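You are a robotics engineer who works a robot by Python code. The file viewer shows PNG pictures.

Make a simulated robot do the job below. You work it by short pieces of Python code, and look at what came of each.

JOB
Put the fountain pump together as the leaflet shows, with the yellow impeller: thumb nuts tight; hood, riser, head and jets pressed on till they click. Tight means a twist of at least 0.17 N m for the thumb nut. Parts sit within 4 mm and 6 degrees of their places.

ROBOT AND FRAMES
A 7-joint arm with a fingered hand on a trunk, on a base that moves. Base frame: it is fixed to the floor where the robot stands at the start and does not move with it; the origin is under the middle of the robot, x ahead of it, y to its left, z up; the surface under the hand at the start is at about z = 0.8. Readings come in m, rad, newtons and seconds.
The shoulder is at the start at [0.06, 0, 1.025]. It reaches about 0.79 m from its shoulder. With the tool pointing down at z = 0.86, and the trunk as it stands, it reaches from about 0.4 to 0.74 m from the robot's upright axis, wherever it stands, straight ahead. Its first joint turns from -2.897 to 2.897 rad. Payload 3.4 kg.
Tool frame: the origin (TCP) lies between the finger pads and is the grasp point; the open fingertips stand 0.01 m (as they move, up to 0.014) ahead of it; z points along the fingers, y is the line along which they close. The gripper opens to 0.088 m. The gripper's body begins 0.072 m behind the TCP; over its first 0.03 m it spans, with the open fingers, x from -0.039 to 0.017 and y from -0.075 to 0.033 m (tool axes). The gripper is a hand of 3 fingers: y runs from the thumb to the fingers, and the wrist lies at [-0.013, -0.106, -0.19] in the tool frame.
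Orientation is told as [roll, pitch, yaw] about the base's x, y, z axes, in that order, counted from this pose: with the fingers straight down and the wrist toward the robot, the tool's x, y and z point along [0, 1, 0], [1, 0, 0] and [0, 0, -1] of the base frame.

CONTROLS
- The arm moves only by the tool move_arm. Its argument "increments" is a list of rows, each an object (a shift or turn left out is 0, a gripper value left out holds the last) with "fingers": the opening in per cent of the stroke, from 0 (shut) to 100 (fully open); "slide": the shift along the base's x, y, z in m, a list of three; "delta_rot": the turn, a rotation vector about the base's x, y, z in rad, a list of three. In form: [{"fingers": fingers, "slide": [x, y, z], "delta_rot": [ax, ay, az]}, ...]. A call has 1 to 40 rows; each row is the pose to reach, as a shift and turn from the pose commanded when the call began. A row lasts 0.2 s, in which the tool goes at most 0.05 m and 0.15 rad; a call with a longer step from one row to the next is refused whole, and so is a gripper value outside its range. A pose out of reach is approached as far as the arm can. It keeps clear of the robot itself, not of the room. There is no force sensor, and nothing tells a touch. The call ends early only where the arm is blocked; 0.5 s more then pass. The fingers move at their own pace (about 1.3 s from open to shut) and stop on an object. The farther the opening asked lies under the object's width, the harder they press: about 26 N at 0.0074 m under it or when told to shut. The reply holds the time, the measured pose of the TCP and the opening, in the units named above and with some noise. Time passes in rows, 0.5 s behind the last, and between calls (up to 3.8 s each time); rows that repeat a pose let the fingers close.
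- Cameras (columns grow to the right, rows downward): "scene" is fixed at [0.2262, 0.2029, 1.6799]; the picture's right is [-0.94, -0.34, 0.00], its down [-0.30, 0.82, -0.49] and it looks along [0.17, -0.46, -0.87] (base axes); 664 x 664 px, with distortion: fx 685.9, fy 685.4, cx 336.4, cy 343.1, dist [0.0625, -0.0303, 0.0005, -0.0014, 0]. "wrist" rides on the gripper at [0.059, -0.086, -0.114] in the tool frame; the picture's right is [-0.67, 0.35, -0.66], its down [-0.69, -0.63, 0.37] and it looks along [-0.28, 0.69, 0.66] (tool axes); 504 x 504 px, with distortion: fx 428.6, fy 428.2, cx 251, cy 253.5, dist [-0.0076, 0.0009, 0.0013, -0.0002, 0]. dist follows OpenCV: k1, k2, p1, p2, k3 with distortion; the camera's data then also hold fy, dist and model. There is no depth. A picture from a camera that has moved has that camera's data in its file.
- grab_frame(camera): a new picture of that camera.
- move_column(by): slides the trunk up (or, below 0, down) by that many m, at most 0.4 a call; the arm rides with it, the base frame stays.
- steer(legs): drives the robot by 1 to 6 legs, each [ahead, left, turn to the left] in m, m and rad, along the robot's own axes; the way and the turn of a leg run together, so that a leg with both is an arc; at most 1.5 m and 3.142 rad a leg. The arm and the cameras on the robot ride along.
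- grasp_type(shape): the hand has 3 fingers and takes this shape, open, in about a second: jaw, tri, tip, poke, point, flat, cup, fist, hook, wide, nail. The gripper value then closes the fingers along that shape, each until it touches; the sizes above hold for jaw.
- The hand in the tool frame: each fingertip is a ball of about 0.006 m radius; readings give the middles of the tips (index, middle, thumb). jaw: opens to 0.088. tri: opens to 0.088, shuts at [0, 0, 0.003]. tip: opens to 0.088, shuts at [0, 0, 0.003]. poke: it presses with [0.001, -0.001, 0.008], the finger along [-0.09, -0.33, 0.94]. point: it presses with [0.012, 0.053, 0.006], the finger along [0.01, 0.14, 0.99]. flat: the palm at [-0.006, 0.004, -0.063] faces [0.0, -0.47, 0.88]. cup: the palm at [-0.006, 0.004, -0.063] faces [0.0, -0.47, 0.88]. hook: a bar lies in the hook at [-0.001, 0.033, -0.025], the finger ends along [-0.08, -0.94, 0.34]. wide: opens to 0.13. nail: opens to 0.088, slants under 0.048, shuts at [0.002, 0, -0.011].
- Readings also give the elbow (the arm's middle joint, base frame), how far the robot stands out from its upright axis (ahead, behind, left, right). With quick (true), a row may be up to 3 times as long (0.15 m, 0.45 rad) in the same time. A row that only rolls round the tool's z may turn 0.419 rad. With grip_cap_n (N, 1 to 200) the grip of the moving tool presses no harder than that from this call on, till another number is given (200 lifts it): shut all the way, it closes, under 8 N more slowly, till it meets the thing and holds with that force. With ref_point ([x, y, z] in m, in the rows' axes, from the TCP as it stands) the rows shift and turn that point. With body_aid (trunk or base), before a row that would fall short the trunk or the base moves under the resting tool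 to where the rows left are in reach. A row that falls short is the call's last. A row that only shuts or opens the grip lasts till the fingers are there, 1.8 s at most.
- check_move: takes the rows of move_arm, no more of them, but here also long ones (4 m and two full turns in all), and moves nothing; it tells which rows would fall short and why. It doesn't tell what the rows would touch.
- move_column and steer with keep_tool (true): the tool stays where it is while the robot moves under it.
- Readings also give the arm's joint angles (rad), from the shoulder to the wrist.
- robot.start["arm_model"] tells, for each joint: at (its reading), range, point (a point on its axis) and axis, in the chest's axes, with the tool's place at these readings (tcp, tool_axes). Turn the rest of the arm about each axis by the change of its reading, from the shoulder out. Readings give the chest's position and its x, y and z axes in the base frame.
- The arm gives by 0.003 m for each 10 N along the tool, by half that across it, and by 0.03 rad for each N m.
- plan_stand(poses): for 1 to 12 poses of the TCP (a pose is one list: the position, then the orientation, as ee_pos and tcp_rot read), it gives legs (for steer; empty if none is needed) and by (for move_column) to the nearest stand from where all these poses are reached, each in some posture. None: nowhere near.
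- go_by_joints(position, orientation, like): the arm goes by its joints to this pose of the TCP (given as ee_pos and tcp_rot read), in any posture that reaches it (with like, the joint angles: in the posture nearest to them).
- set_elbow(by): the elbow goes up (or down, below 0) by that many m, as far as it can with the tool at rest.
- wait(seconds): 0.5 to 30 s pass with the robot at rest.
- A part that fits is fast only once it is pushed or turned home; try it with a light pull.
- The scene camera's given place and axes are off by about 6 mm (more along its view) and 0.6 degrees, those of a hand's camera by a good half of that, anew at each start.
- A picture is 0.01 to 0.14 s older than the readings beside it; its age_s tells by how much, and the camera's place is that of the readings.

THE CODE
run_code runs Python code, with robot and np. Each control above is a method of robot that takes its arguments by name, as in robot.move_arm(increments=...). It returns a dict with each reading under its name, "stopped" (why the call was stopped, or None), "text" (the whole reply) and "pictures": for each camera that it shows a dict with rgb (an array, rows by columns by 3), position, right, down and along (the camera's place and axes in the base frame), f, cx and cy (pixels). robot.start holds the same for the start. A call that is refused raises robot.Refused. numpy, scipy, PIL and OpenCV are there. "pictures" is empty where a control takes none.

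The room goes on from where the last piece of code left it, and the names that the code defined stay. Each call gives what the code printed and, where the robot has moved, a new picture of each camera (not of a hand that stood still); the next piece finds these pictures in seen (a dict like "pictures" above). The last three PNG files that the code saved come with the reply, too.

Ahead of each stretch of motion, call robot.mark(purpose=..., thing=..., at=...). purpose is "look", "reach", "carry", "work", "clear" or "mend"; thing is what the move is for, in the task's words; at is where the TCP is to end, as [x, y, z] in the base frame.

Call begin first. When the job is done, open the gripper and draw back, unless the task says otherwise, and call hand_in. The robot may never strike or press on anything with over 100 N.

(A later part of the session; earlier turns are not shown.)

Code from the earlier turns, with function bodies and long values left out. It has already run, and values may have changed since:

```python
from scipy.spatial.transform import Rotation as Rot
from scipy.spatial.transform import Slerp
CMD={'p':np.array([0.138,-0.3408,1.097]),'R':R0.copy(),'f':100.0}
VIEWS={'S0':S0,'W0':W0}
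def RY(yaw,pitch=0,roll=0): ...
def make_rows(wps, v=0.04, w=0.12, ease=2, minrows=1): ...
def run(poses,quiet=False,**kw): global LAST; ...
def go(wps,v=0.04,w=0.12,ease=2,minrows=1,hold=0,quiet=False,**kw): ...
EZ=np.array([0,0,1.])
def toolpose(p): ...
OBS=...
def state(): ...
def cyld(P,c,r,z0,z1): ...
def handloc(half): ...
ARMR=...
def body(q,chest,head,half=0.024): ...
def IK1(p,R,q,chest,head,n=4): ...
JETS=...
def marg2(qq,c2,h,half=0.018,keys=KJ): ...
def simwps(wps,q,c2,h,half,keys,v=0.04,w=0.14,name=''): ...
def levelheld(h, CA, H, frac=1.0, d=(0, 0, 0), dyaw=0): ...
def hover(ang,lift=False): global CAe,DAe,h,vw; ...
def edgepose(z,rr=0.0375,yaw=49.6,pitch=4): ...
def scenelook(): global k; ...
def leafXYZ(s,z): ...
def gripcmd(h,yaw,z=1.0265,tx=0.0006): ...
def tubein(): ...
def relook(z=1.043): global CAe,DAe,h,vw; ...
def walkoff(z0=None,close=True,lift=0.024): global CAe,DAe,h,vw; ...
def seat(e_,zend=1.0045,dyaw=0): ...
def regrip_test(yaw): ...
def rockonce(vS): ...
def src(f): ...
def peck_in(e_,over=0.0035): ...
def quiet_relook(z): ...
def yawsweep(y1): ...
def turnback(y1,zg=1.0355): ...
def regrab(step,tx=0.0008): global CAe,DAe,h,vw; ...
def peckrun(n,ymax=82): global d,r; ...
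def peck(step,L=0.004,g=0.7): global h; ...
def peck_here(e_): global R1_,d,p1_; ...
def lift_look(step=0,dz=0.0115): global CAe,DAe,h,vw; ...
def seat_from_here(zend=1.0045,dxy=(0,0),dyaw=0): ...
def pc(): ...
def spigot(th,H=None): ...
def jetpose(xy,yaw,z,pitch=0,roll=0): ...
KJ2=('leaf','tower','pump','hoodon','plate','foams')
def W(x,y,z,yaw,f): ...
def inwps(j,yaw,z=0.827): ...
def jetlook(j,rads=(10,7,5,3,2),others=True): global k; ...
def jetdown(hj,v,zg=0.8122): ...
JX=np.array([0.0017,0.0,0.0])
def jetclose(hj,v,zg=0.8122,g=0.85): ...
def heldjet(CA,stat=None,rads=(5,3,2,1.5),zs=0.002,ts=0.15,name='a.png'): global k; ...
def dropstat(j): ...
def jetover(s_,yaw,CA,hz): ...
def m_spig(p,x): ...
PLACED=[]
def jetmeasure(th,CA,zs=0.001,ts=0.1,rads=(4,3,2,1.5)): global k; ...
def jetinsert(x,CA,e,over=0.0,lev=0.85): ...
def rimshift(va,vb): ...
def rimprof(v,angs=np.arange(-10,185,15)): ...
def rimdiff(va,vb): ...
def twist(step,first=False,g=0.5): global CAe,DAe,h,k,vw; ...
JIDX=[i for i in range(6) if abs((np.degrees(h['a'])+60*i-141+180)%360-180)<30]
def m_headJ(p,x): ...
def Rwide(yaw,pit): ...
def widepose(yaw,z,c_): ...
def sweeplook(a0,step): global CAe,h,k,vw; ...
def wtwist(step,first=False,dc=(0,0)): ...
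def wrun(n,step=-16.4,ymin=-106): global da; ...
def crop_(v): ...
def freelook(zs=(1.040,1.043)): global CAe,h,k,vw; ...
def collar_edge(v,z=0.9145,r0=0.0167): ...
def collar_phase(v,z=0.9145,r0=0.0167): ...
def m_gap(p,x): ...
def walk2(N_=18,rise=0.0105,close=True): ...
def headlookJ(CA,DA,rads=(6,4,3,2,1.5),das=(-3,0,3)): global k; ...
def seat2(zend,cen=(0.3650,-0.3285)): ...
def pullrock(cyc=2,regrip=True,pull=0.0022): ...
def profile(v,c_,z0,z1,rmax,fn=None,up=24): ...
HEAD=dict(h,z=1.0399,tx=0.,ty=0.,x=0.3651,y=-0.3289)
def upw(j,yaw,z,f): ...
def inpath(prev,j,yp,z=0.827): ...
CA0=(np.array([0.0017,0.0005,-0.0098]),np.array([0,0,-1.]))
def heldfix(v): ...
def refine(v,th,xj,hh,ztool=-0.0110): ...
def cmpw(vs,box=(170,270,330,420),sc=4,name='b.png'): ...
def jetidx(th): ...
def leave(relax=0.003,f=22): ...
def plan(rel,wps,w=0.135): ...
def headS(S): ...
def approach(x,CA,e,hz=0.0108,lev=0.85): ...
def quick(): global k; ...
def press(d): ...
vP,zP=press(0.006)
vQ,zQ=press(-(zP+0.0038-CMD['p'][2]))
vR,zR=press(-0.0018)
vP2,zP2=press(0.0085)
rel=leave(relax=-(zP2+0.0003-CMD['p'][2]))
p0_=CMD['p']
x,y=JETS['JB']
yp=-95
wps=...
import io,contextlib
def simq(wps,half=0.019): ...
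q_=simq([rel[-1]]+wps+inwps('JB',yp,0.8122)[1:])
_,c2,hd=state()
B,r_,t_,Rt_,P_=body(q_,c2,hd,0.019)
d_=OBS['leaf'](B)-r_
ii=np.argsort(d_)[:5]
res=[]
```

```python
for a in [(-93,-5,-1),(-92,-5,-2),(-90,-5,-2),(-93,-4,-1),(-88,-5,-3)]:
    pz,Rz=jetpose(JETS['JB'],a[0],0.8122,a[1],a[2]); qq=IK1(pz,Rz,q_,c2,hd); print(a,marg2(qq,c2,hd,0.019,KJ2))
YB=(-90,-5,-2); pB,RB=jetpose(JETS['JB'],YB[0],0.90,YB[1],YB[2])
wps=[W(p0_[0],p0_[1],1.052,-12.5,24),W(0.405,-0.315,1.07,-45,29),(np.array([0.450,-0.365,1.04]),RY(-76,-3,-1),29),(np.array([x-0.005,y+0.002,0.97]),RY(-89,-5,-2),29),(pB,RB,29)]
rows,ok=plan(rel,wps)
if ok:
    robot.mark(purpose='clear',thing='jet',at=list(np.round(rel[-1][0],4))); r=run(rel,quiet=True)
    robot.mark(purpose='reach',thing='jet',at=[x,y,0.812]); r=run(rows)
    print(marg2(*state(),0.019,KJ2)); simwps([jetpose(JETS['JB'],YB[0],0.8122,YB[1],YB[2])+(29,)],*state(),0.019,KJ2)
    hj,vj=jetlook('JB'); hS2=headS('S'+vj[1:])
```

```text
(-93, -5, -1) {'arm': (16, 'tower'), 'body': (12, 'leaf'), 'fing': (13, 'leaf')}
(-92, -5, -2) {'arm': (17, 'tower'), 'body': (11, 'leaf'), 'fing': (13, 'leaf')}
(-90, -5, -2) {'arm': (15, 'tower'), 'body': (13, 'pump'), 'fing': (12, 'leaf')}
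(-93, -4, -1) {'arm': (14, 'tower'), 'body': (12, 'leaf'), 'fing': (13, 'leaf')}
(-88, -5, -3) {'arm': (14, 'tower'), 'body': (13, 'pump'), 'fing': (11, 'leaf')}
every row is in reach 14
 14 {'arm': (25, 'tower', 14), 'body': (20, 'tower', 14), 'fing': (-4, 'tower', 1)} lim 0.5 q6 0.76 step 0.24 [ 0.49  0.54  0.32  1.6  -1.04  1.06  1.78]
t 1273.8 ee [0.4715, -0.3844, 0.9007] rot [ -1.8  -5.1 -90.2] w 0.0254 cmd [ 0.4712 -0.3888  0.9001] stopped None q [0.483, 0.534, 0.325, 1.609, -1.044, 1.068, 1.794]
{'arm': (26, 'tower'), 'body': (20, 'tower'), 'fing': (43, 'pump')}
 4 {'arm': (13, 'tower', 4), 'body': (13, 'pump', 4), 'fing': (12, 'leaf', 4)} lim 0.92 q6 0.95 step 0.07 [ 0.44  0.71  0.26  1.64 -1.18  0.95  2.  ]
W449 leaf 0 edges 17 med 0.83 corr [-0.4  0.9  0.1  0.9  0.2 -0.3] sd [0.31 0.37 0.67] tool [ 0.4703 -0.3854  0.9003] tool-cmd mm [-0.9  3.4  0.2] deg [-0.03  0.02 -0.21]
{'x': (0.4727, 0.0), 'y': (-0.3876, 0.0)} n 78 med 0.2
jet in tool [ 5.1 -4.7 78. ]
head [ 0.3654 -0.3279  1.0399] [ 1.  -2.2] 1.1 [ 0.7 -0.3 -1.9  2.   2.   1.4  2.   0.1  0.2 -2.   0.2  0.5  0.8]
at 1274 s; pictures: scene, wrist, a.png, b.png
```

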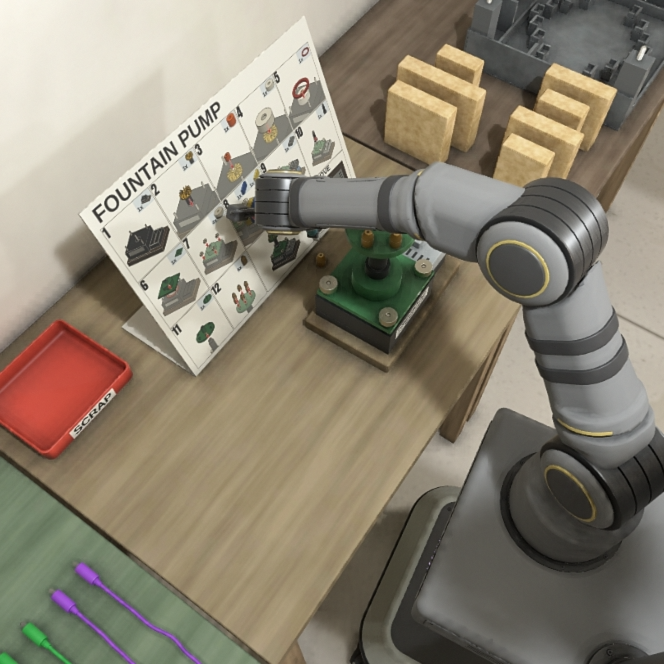

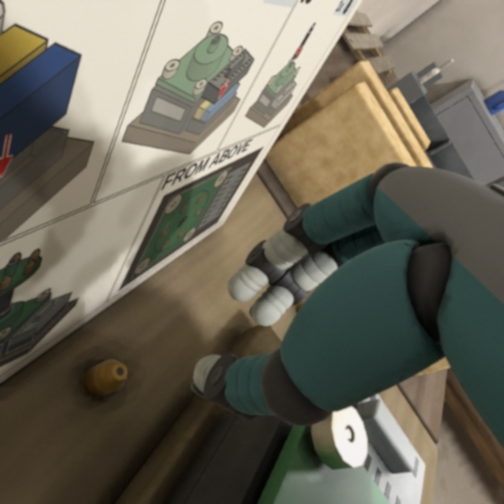

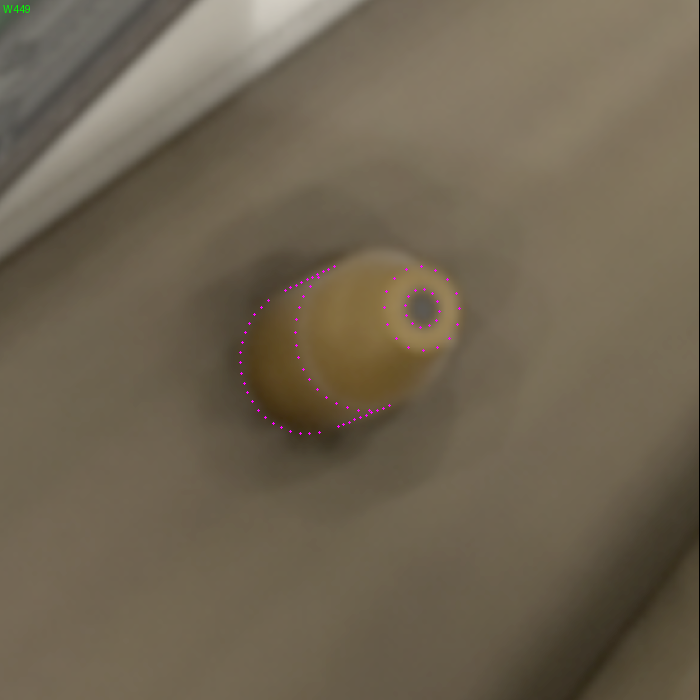

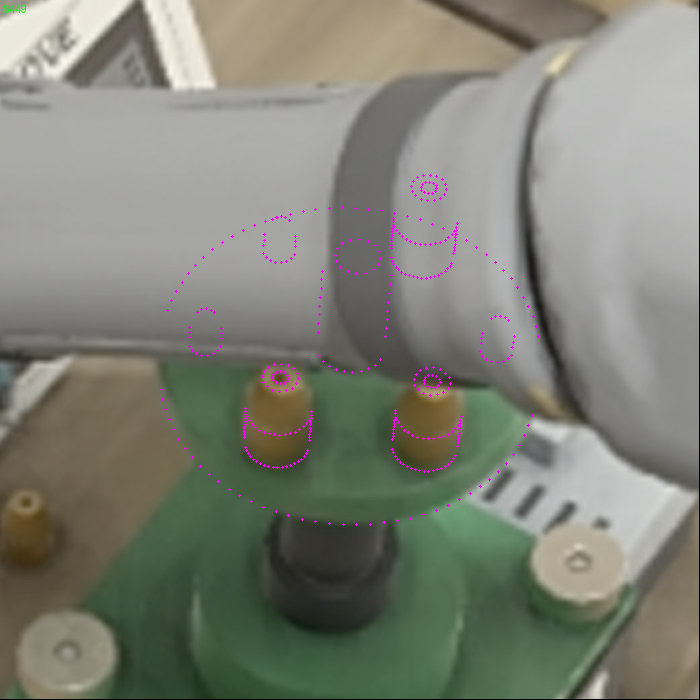

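```python
pz,Rz=jetpose((hj['x'],hj['y']),YB[0],0.827,YB[1],YB[2]); pz=pz-np.array([-0.0012,0.0022,0.0005])
r=go([(pz,Rz,29)],v=0.03,ease=1); print(marg2(*state(),0.019,KJ2)); hj,vj=jetlook('JB',rads=(6,4,3,2))
```

```text
t 1275.1 ee [0.4718, -0.3874, 0.8262] rot [ -1.8  -5.  -90.1] w 0.0254 cmd [ 0.4722 -0.3898  0.8266] stopped None q [0.433, 0.677, 0.251, 1.641, -1.148, 0.958, 1.962]
{'arm': (17, 'tower'), 'body': (20, 'leaf'), 'fing': (18, 'leaf')}
W450 leaf 0 edges 12 med 0.56 corr [ 0.3 -0.4 -0.5 -0.1 -0.3  0.1] sd [0.38 0.66 0.61] tool [ 0.4725 -0.3881  0.827 ] tool-cmd mm [0.3 1.7 0.4] deg [ 0.01 -0.05 -0.14]
{'x': (0.4745, 0.0), 'y': (-0.3888, 0.0)} n 70 med 0.21
jet in tool [2.2 0.2 4.9]
at 1275 s; pictures: scene, wrist, a.png
```

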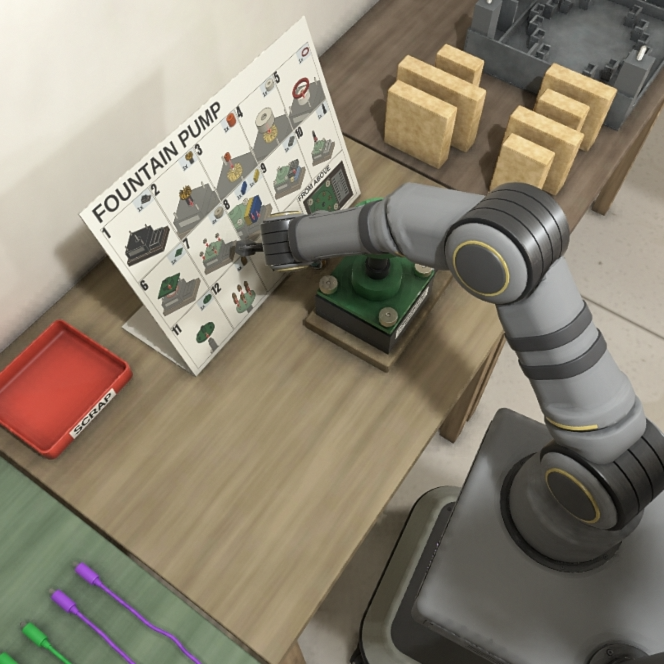

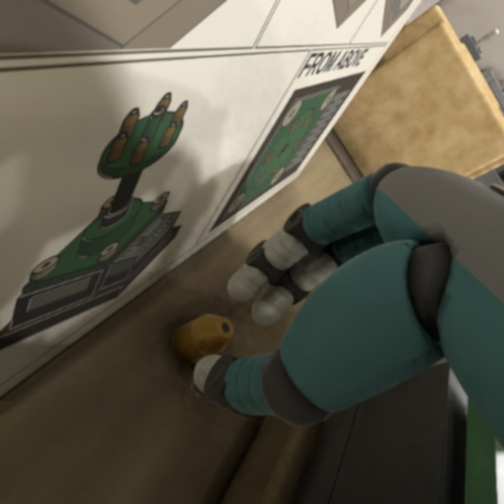

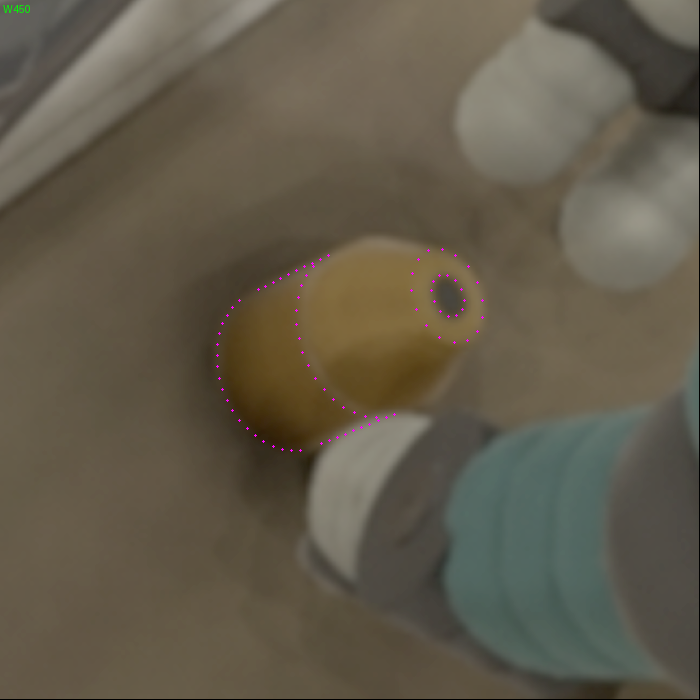

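```python
def jettarget(hj,v,zg):
    t_,Rt=toolpose(VIEWS[v]); return np.array([hj['x'],hj['y'],zg-0.003])-Rt@(JX+np.array([0,0,0.003]))-t_
def jetdown2(hj,v,zg=0.8126):
    d=jettarget(hj,v,zg); p0_=CMD['p'].copy()
    return run([(p0_+np.r_[d[:2]*a_,d[2]*b_],CMD['R'],29) for a_,b_ in ((0.8,0.4),(1,0.8),(1,1))],quiet=True)
def jetclose2(hj,v,zg=0.8126,g=0.85):
    d=jettarget(hj,v,zg); p1=CMD['p']+d*[g,g,g]; print('corr',np.round(1000*d,1))
    r=run([(p1,CMD['R'],29),(p1,CMD['R'],22),(p1,CMD['R'],0),(p1,CMD['R'],0)],quiet=True,grip_cap_n=9); print(r['fingertips'],r['ee_pos']); return r
r=jetdown2(hj,vj); hj,vj=jetlook('JB',rads=(5,3,2)); print(r['fingertips'],r['ee_pos'],CMD['p'],marg2(*state(),0.019,KJ2),np.round(1000*jettarget(hj,vj,0.8126),1))
```

```text
W451 leaf 0 edges 2 med 0.25 corr [ 0.4 -0.  -0.2  0.1 -0.2  0.1] sd [0.39 0.7  0.62] tool [ 0.4708 -0.3889  0.8125] tool-cmd mm [-1.7  1.3  0.3] deg [-0.08 -0.01 -0.14]
{'x': (0.4733, 0.0), 'y': (-0.3892, 0.0)} n 72 med 0.4
jet in tool [ 2.1  1.2 -9.5]
[[0.0046, 0.0186, 0.0032], [-0.0092, 0.0178, 0.0023], [0.0006, -0.0193, 0.0021]] [0.4708, -0.3879, 0.8122] [ 0.4726 -0.3902  0.8122] {'arm': (13, 'tower'), 'body': (12, 'pump'), 'fing': (12, 'leaf')} [ 0.8 -0.1  0.1]
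at 1276 s; pictures: scene, wrist, a.png
```

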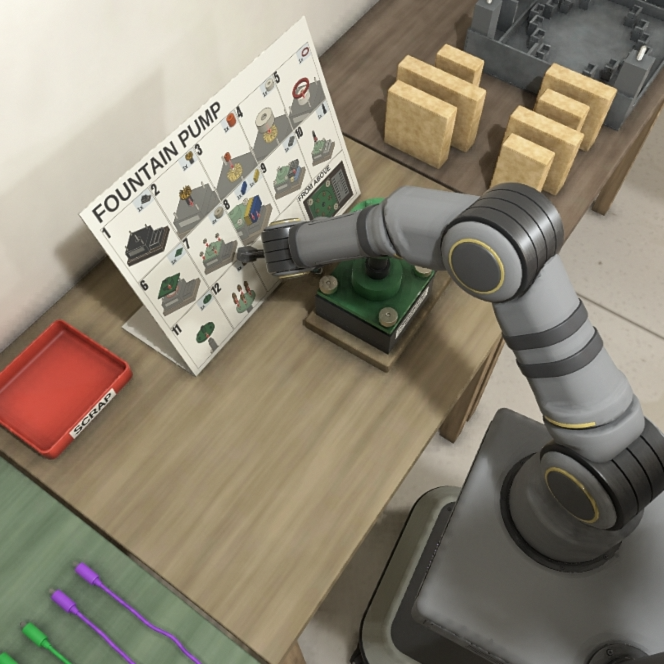

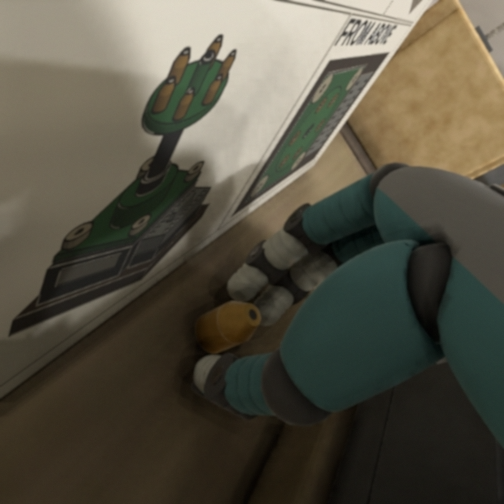

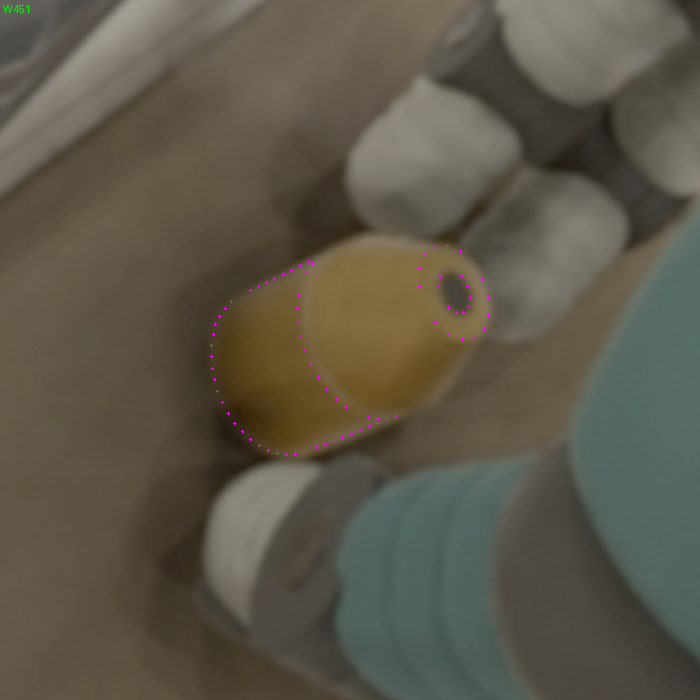

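```python
r=jetclose2(hj,vj); dropstat('JB')
xj,CAj,vj=heldjet(CA0,zs=0.001); CAj=heldfix(vj)
th=17.5; yl=-72.5
ph,Rh=jetover(spigot(th),yl,CAj,0.0115); p0_=CMD['p'].copy()
wps=[(p0_+EZ*0.06,CMD['R'],0),(np.array([0.468,-0.386,0.97]),RY(-89,-5,-2),0),(np.array([0.445,-0.362,1.04]),RY(-80,-2,-1),0),(ph+np.array([0.008,-0.007,0.022]),Rh,0),(ph,Rh,0)]
simwps(wps[:-1],*state(),0.013,KJ2)
rows=make_rows(wps,0.04,0.13,2); print(len(rows)); print(np.round([r_[0] for r_ in rows],3))
```

```text
corr [ 0.8 -0.1  0.1]
[[0.0059, 0.0111, 0.0036], [-0.0088, 0.0042, 0.0012], [-0.0001, -0.0103, 0.0027]] [0.4721, -0.3871, 0.812]
{'x': (0.4733, 0.0003), 'y': (-0.3895, 0.0004), 'z': (0.8223, 0.0004), 'tx': (0.0027, 0.0057), 'ty': (0.0064, 0.0082)} n 61 med 0.18
held: top in tool [  1.5   1.5 -10. ] axis [-0.032  0.081 -0.996] bottom [ 2.2 -0.3 11.9]
held [ 1.5  1.6 -9.9] [-0.029  0.072 -0.997] 40.7
 9 {'arm': (17, 'tower', 1), 'body': (20, 'leaf', 1), 'fing': (13, 'tower', 8)} lim 0.72 q6 0.98 step 0.18 [ 0.68 -0.08  0.46  1.85 -0.64  1.02  1.17]
10
[[ 0.473 -0.39   0.826]
 [ 0.473 -0.39   0.852]
 [ 0.473 -0.39   0.892]
 [ 0.471 -0.389  0.932]
 [ 0.468 -0.386  0.972]
 [ 0.46  -0.377  1.01 ]
 [ 0.443 -0.36   1.042]
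 [ 0.415 -0.335  1.054]
 [ 0.399 -0.321  1.047]
 [ 0.397 -0.319  1.034]]
at 1278 s; pictures: scene, wrist, a.png
```

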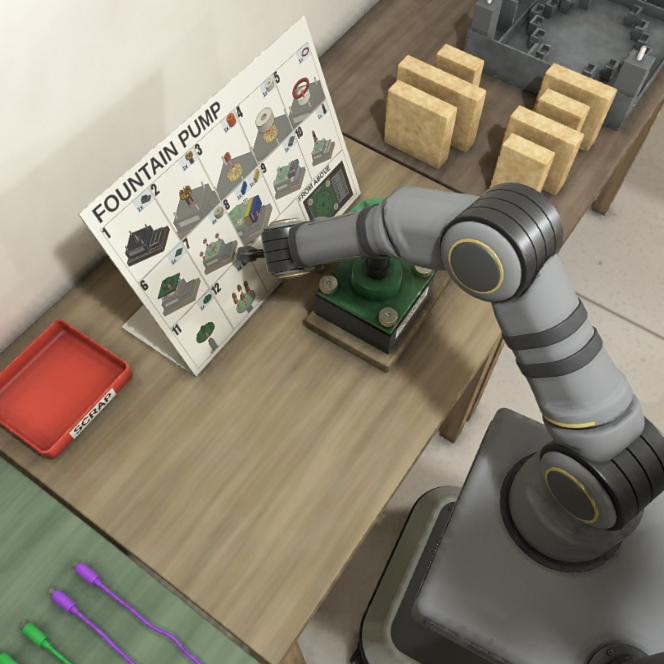

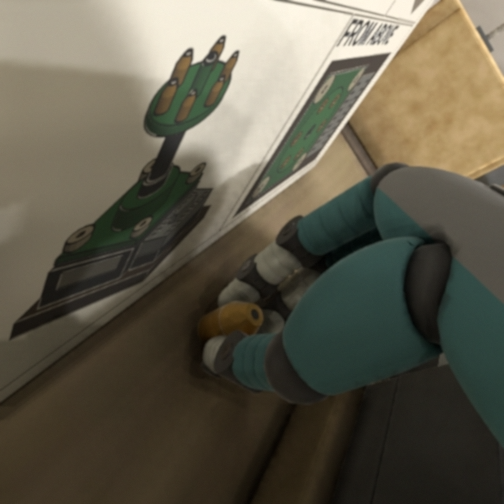

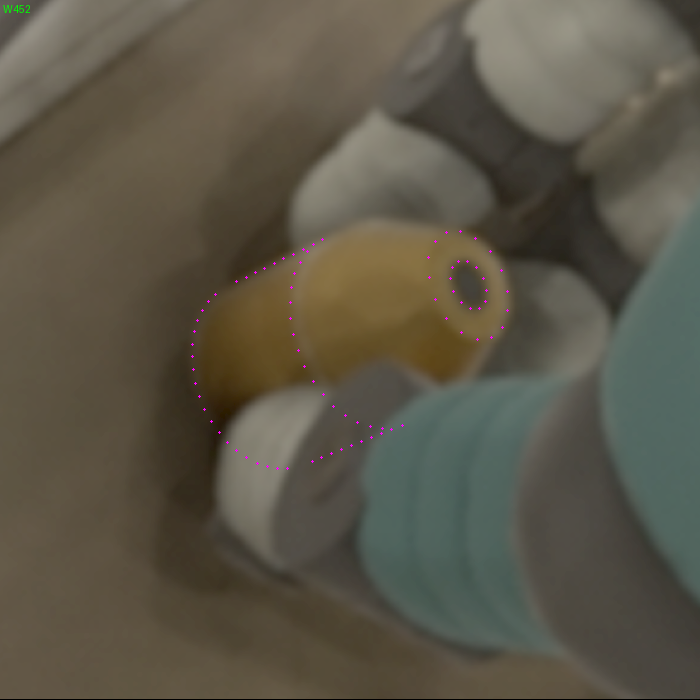

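```python
def jetclear(th,yl,CA,half=0.011):
    p_,R_=jetover(spigot(th),yl,CA,0.0); p_=p_+np.array([-0.0014,0.0008,-0.0008]); H,hr=handloc(half); B=p_+H@R_.T; out={}
    for s_ in PLACED:
        if np.linalg.norm(s_-spigot(th))<0.005: continue
        zz=np.clip(B[:,2]-s_[2],0,0.022); rj=np.where(zz<0.011,0.0075,0.0075-(zz-0.011)/0.011*0.0035); dxy=np.linalg.norm(B[:,:2]-s_[:2],axis=1)
        d=np.hypot(np.maximum(dxy-rj,0),B[:,2]-s_[2]-zz)-hr; out[round(np.degrees(np.arctan2(s_[1]-HEAD['y'],s_[0]-HEAD['x'])))]=(round(1000*d.min(),1),int(d.argmin()))
    d=cyld(B,np.array([HEAD['x'],HEAD['y']]),0.0078,1.0,1.040)-hr; out['tube']=(round(1000*d.min(),1),int(d.argmin())); return out
UP=(np.array([0.001,0,-0.010]),np.array([0,0,-1.]))
for hf in (0.011,0.016):
    print('earlier 77',jetclear(77.5,-12.5,UP,hf)); print('now',jetclear(17.5,-72.5,CAj,hf))
```

```text
earlier 77 {-102: (np.float64(45.6), 24), 138: (np.float64(7.6), 31), 'tube': (np.float64(12.9), 24)}
now {-102: (np.float64(29.8), 22), 138: (np.float64(37.8), 33), 78: (np.float64(6.0), 31), 'tube': (np.float64(11.8), 24)}
earlier 77 {-102: (np.float64(46.6), 24), 138: (np.float64(6.1), 32), 'tube': (np.float64(15.2), 24)}
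now {-102: (np.float64(29.1), 22), 138: (np.float64(36.3), 33), 78: (np.float64(4.5), 32), 'tube': (np.float64(14.1), 24)}
at 1278 s; pictures: none, as the robot has not moved
```

```python
robot.mark(purpose='carry',thing='jet',at=list(np.round(spigot(th)+EZ*0.011,4)))
r=run(rows); zt=CAj[0][2]; xj,CAj,hh,ej,vj=jetmeasure(th,CAj)
x2,CA2,h2,e2,e1,e3=refine(vj,th,xj,hh,zt-0.0005)
```

```text
t 1280.7 ee [0.3951, -0.3166, 1.0328] rot [ -1.3  -4.2 -72.4] w 0.0038 cmd [ 0.3966 -0.3191  1.0342] stopped None q [0.59, -0.117, 0.382, 1.957, -0.668, 0.962, 1.241]
W453 leaf 0 edges 63 med 0.29 corr [-0.6 -0.5 -0.1 -0.2  0.4 -0.4] sd [0.25 0.26 0.29] tool [ 0.3958 -0.3176  1.0327] tool-cmd mm [-0.8  1.4 -1.5] deg [ 0.05 -0.33  0.12]
head d mm [1.5 1.  1.5] tilt [-0. -0.] ang 0.9 | jet top in tool [  2.7   2.3 -10.1] tilt [ 2.4 -0.8] | bottom - spigot foot mm [-0.45 -0.68  9.43] tips [[5.7, 11.1, 3.8], [-8.7, 3.6, 1.2], [-0.1, -9.9, 2.1]]
free e [-0.45 -0.68  9.43] jet tilt [ 2.4 -0.8] in tool [  2.7   2.3 -10.1] head [1.5 1.  1.5] [-0. -0.] 0.9 scores 39 11
fixed e [ 0.63  1.13 11.55] jet tilt [ 2.6 -0.5] in tool [  2.9   2.  -10.4] head [ 0.6 -0.2  0. ] [0.3 0.3] 0.7 scores 39 11
scene e [ 0.21  2.17 11.07]
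at 1281 s; pictures: scene, wrist, a.png
```

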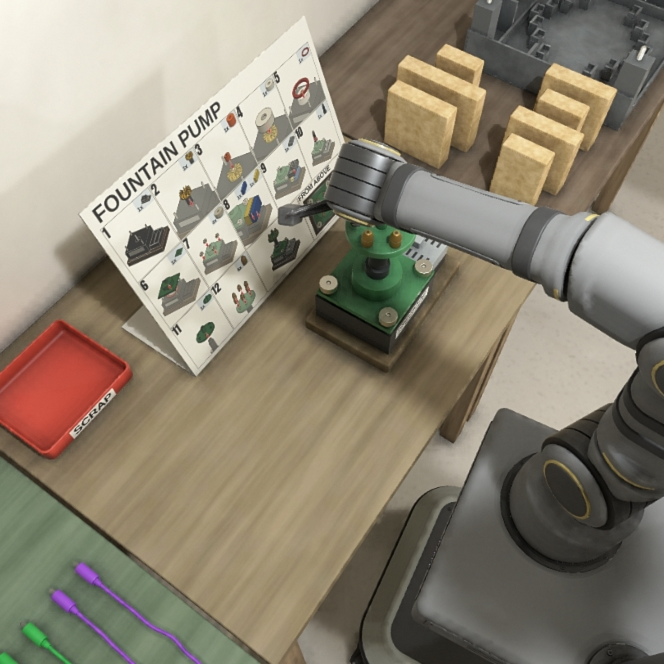

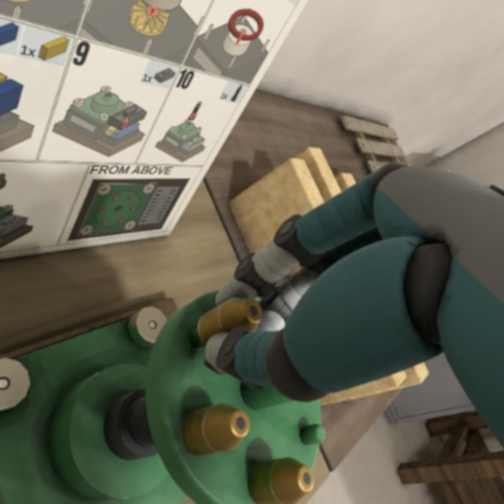

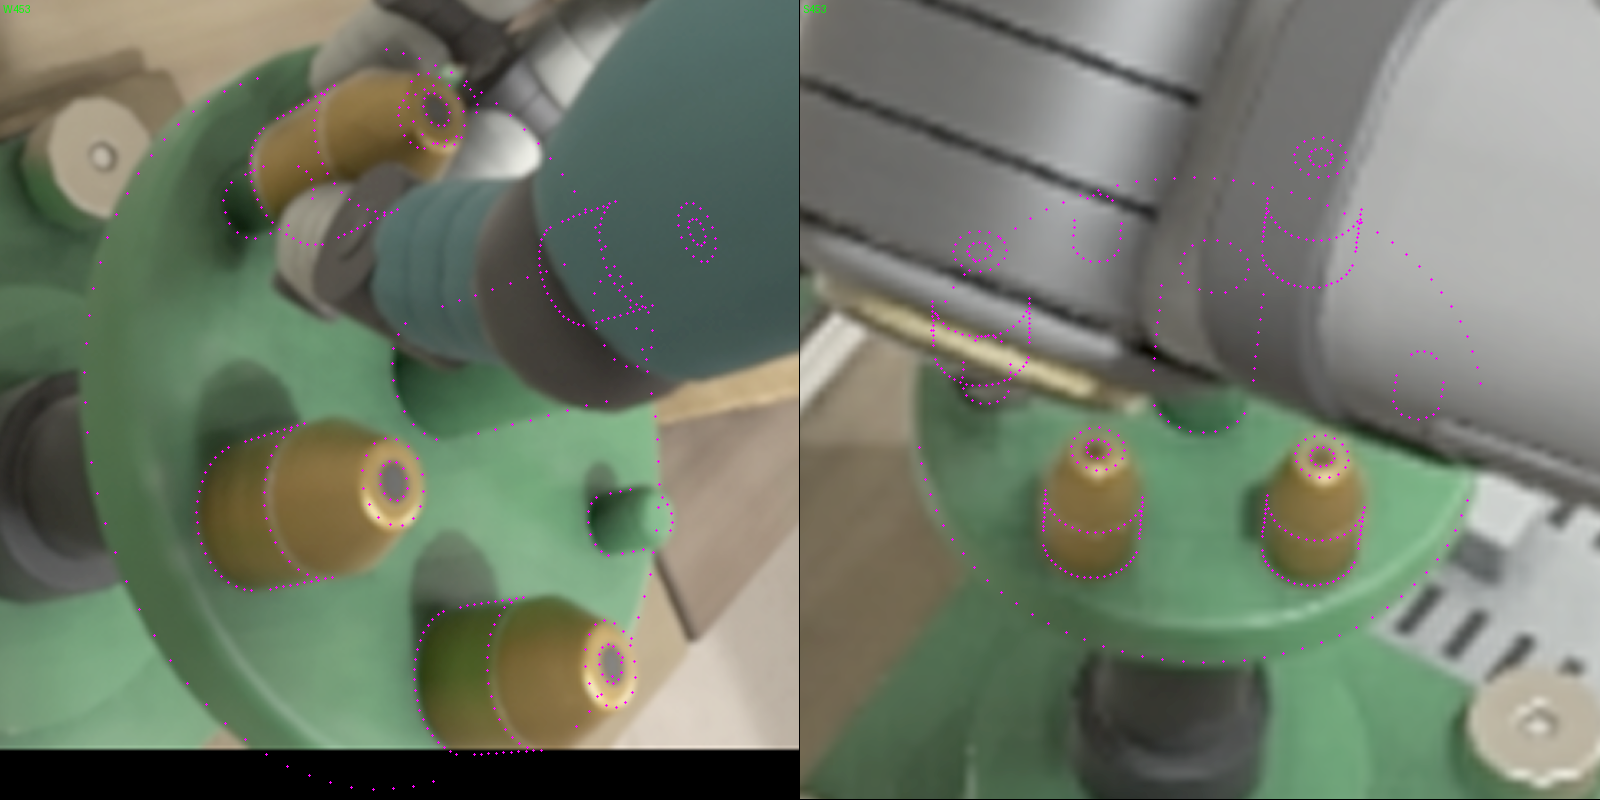

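```python
p1,R1=levelheld(x2,CA2,0.022,0.7,d=(-0.0006,-0.0008,0))
r=run([(p1-EZ*z_,R1,0) for z_ in (0.0005,0.003,0.006,0.0095)],quiet=True); print('F',round((r['ee_pos'][2]-CMD['p'][2])/0.0003,1),r['ee_pos'],CMD['p'])
xj,CAj,hh,ej,vj=jetmeasure(th,CA2); x2,CA2,h2,e2,e1,e3=refine(vj,th,xj,hh,zt-0.0005); v0=vj
```

```text
F 4.8 [0.3935, -0.3168, 1.0261] [ 0.3956 -0.3198  1.0247]
W454 leaf 0 edges 56 med 0.34 corr [ 0.  -0.4  0.3 -0.1 -0.  -0.2] sd [0.25 0.25 0.32] tool [ 0.3949 -0.3187  1.0258] tool-cmd mm [-0.7  1.1  1.2] deg [-0.08 -0.44  0.16]
head d mm [1.5 1.4 2.1] tilt [-0.1  0.3] ang 0.7 | jet top in tool [  2.2   2.3 -10.6] tilt [-1.5 -1.5] | bottom - spigot foot mm [-0.67 -1.6   2.64] tips [[4.8, 10.7, 3.3], [-8.5, 3.1, 2.1], [1.4, -10.8, 1.9]]
free e [-0.67 -1.6   2.64] jet tilt [-1.5 -1.5] in tool [  2.2   2.3 -10.6] head [1.5 1.4 2.1] [-0.1  0.3] 0.7 scores 37 18
fixed e [0.82 0.38 4.81] jet tilt [-1.6 -1.7] in tool [  2.2   2.4 -10.4] head [ 0.2 -0.4  0. ] [0.3 0.5] 0.5 scores 37 17
scene e [-1.93 -0.11  4.28]
at 1282 s; pictures: scene, wrist, a.png
```

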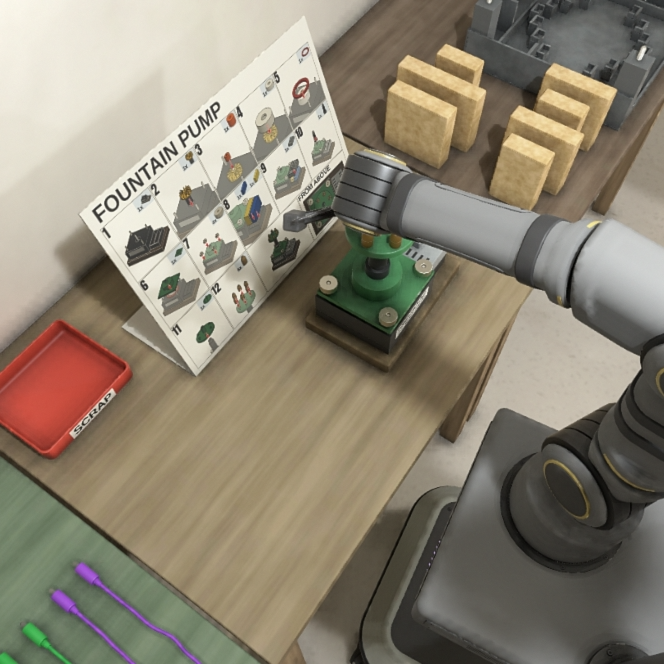

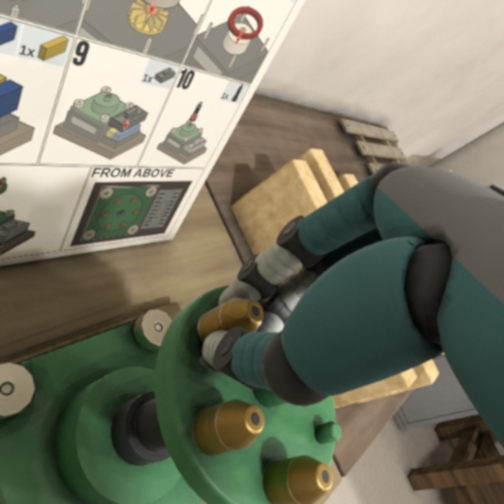

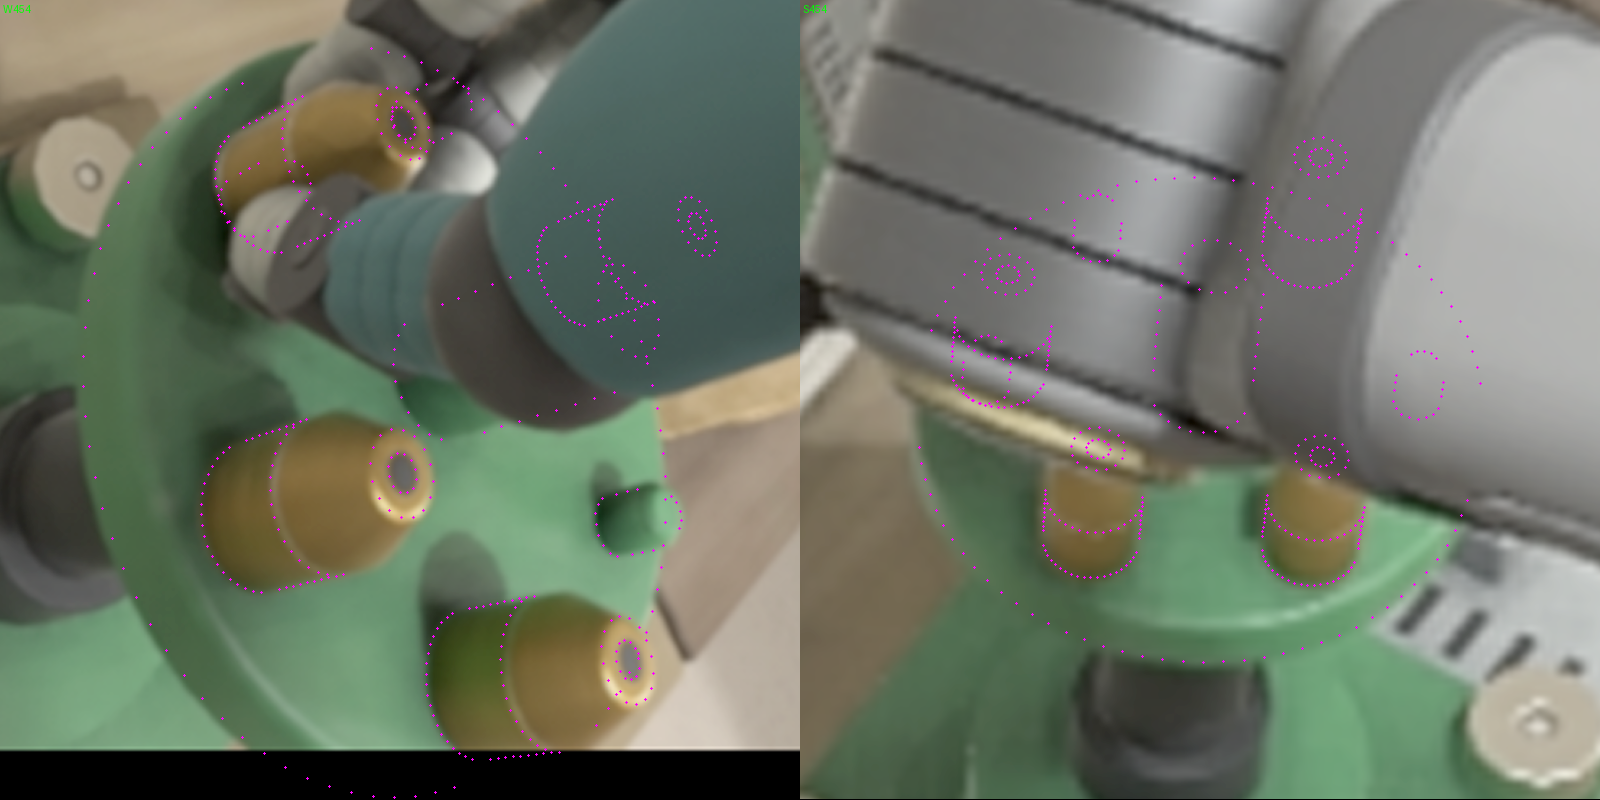

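```python
robot.mark(purpose='work',thing='jet',at=list(np.round(spigot(th)+EZ*0.011,4)))
vP,zP=press(0.0082); cmpw([v0,vP],(150,270,290,460))
xj,CAj,hh,ej,vj=jetmeasure(th,CA2); x2,CA2,h2,e2,e1,e3=refine(vj,th,xj,hh,CAj[0][2])
```

```text
W455 F 16.1 z 1.0213 cmd 1.0165 [ 2.  -2.  -1.2  2.   1.7  1.  -2.   0.   0.  -2.   0.   0.1 -0.8]
W456 leaf 0 edges 60 med 0.34 corr [-0.3 -0.6  0.4 -0.4  0.3 -0.3] sd [0.24 0.25 0.29] tool [ 0.3953 -0.3182  1.0207] tool-cmd mm [-0.3  1.6  4.3] deg [-0.11 -0.53  0.17]
head d mm [2.1 1.3 2. ] tilt [ 0.5 -0.1] ang 0.7 | jet top in tool [  2.6   2.9 -11.1] tilt [-0.5 -0.3] | bottom - spigot foot mm [-0.42 -1.97 -1.51] tips [[4.8, 10.7, 3.3], [-8.9, 4.0, 2.1], [0.7, -9.3, 1.9]]
free e [-0.42 -1.97 -1.51] jet tilt [-0.5 -0.3] in tool [  2.6   2.9 -11.1] head [2.1 1.3 2. ] [ 0.5 -0.1] 0.7 scores 36 8
fixed e [ 0.23 -1.14  0.41] jet tilt [-0.5 -0.3] in tool [  2.6   2.9 -11.1] head [ 1.7 -0.3  0. ] [ 0.9 -1.5] 0.7 scores 37 8
scene e [-0.53 -0.81 -0.11]
at 1283 s; pictures: scene, wrist, b.png, a.png
```

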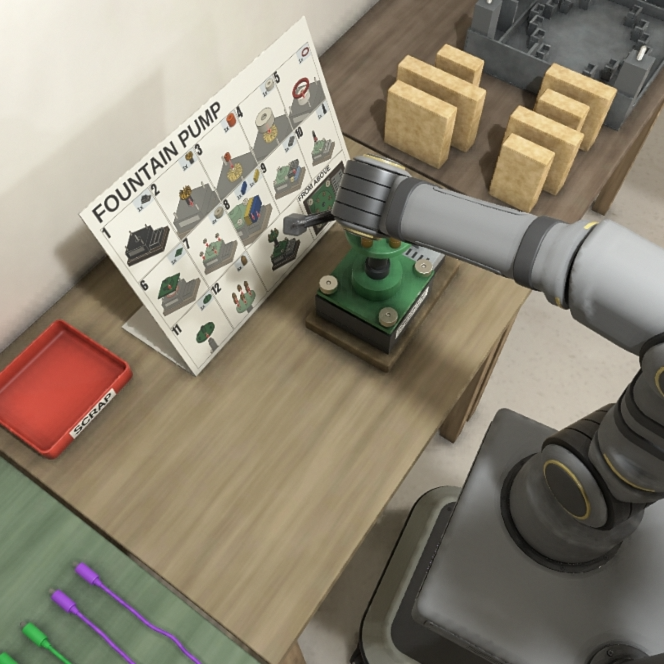

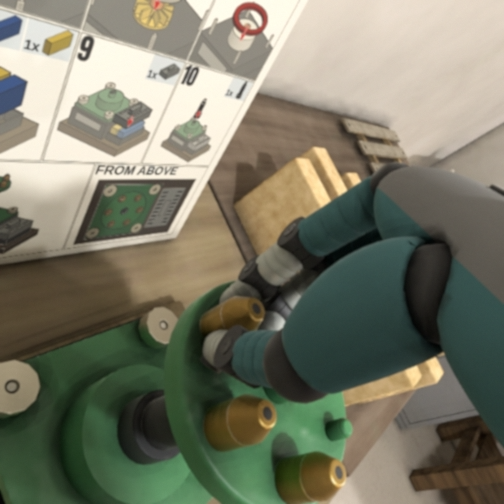

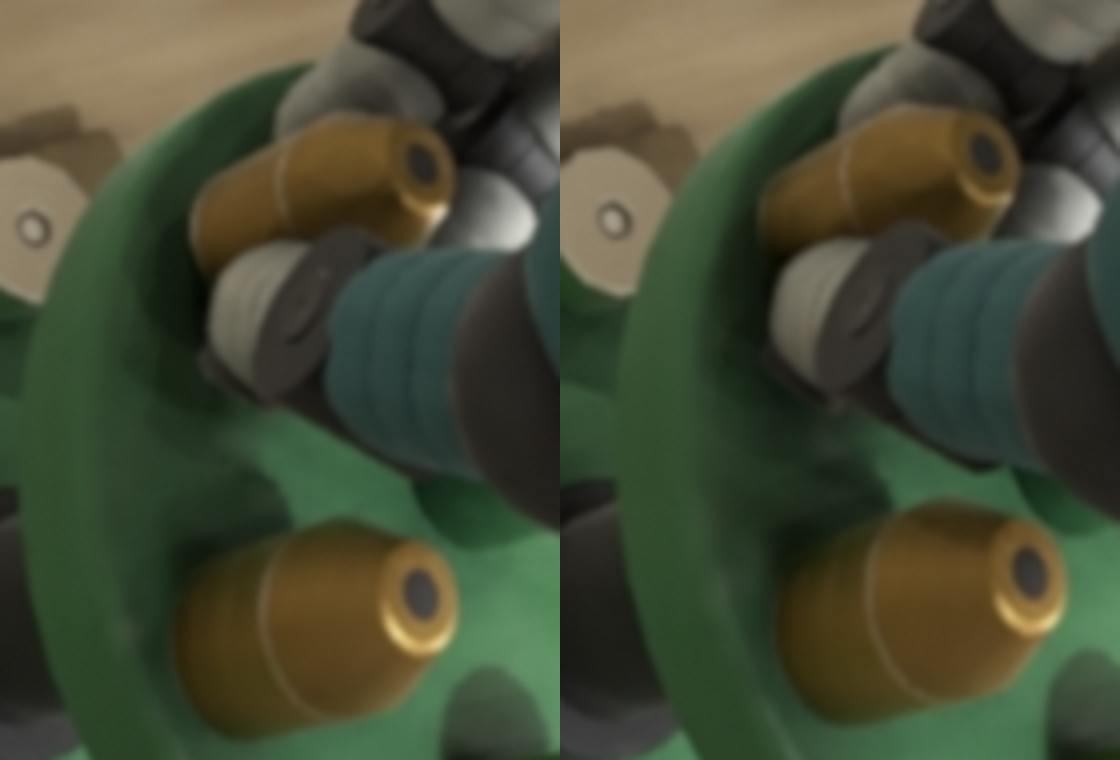

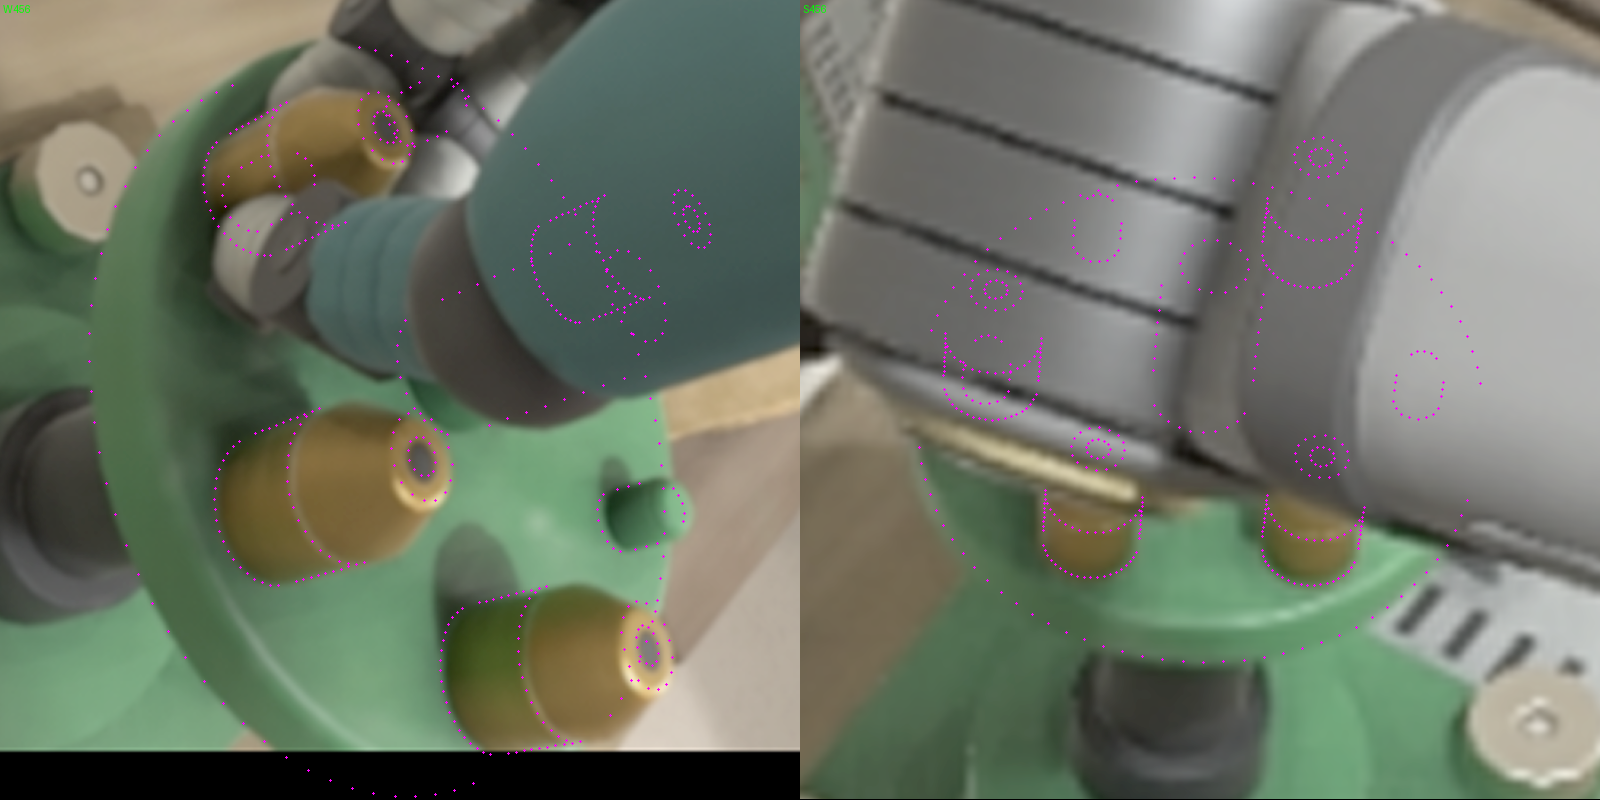

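```python
vQ,zQ=press(-(zP+0.0036-CMD['p'][2])); cmpw([v0,vP,vQ],(150,270,290,460))
```

```text
W457 F -0.3 z 1.0248 cmd 1.0249 [-0.5 -2.   2.   1.6  1.5 -0.4  2.  -0.4 -0.2 -2.   0.2  0.1  0.4]
at 1284 s; pictures: scene, wrist, b.png
```

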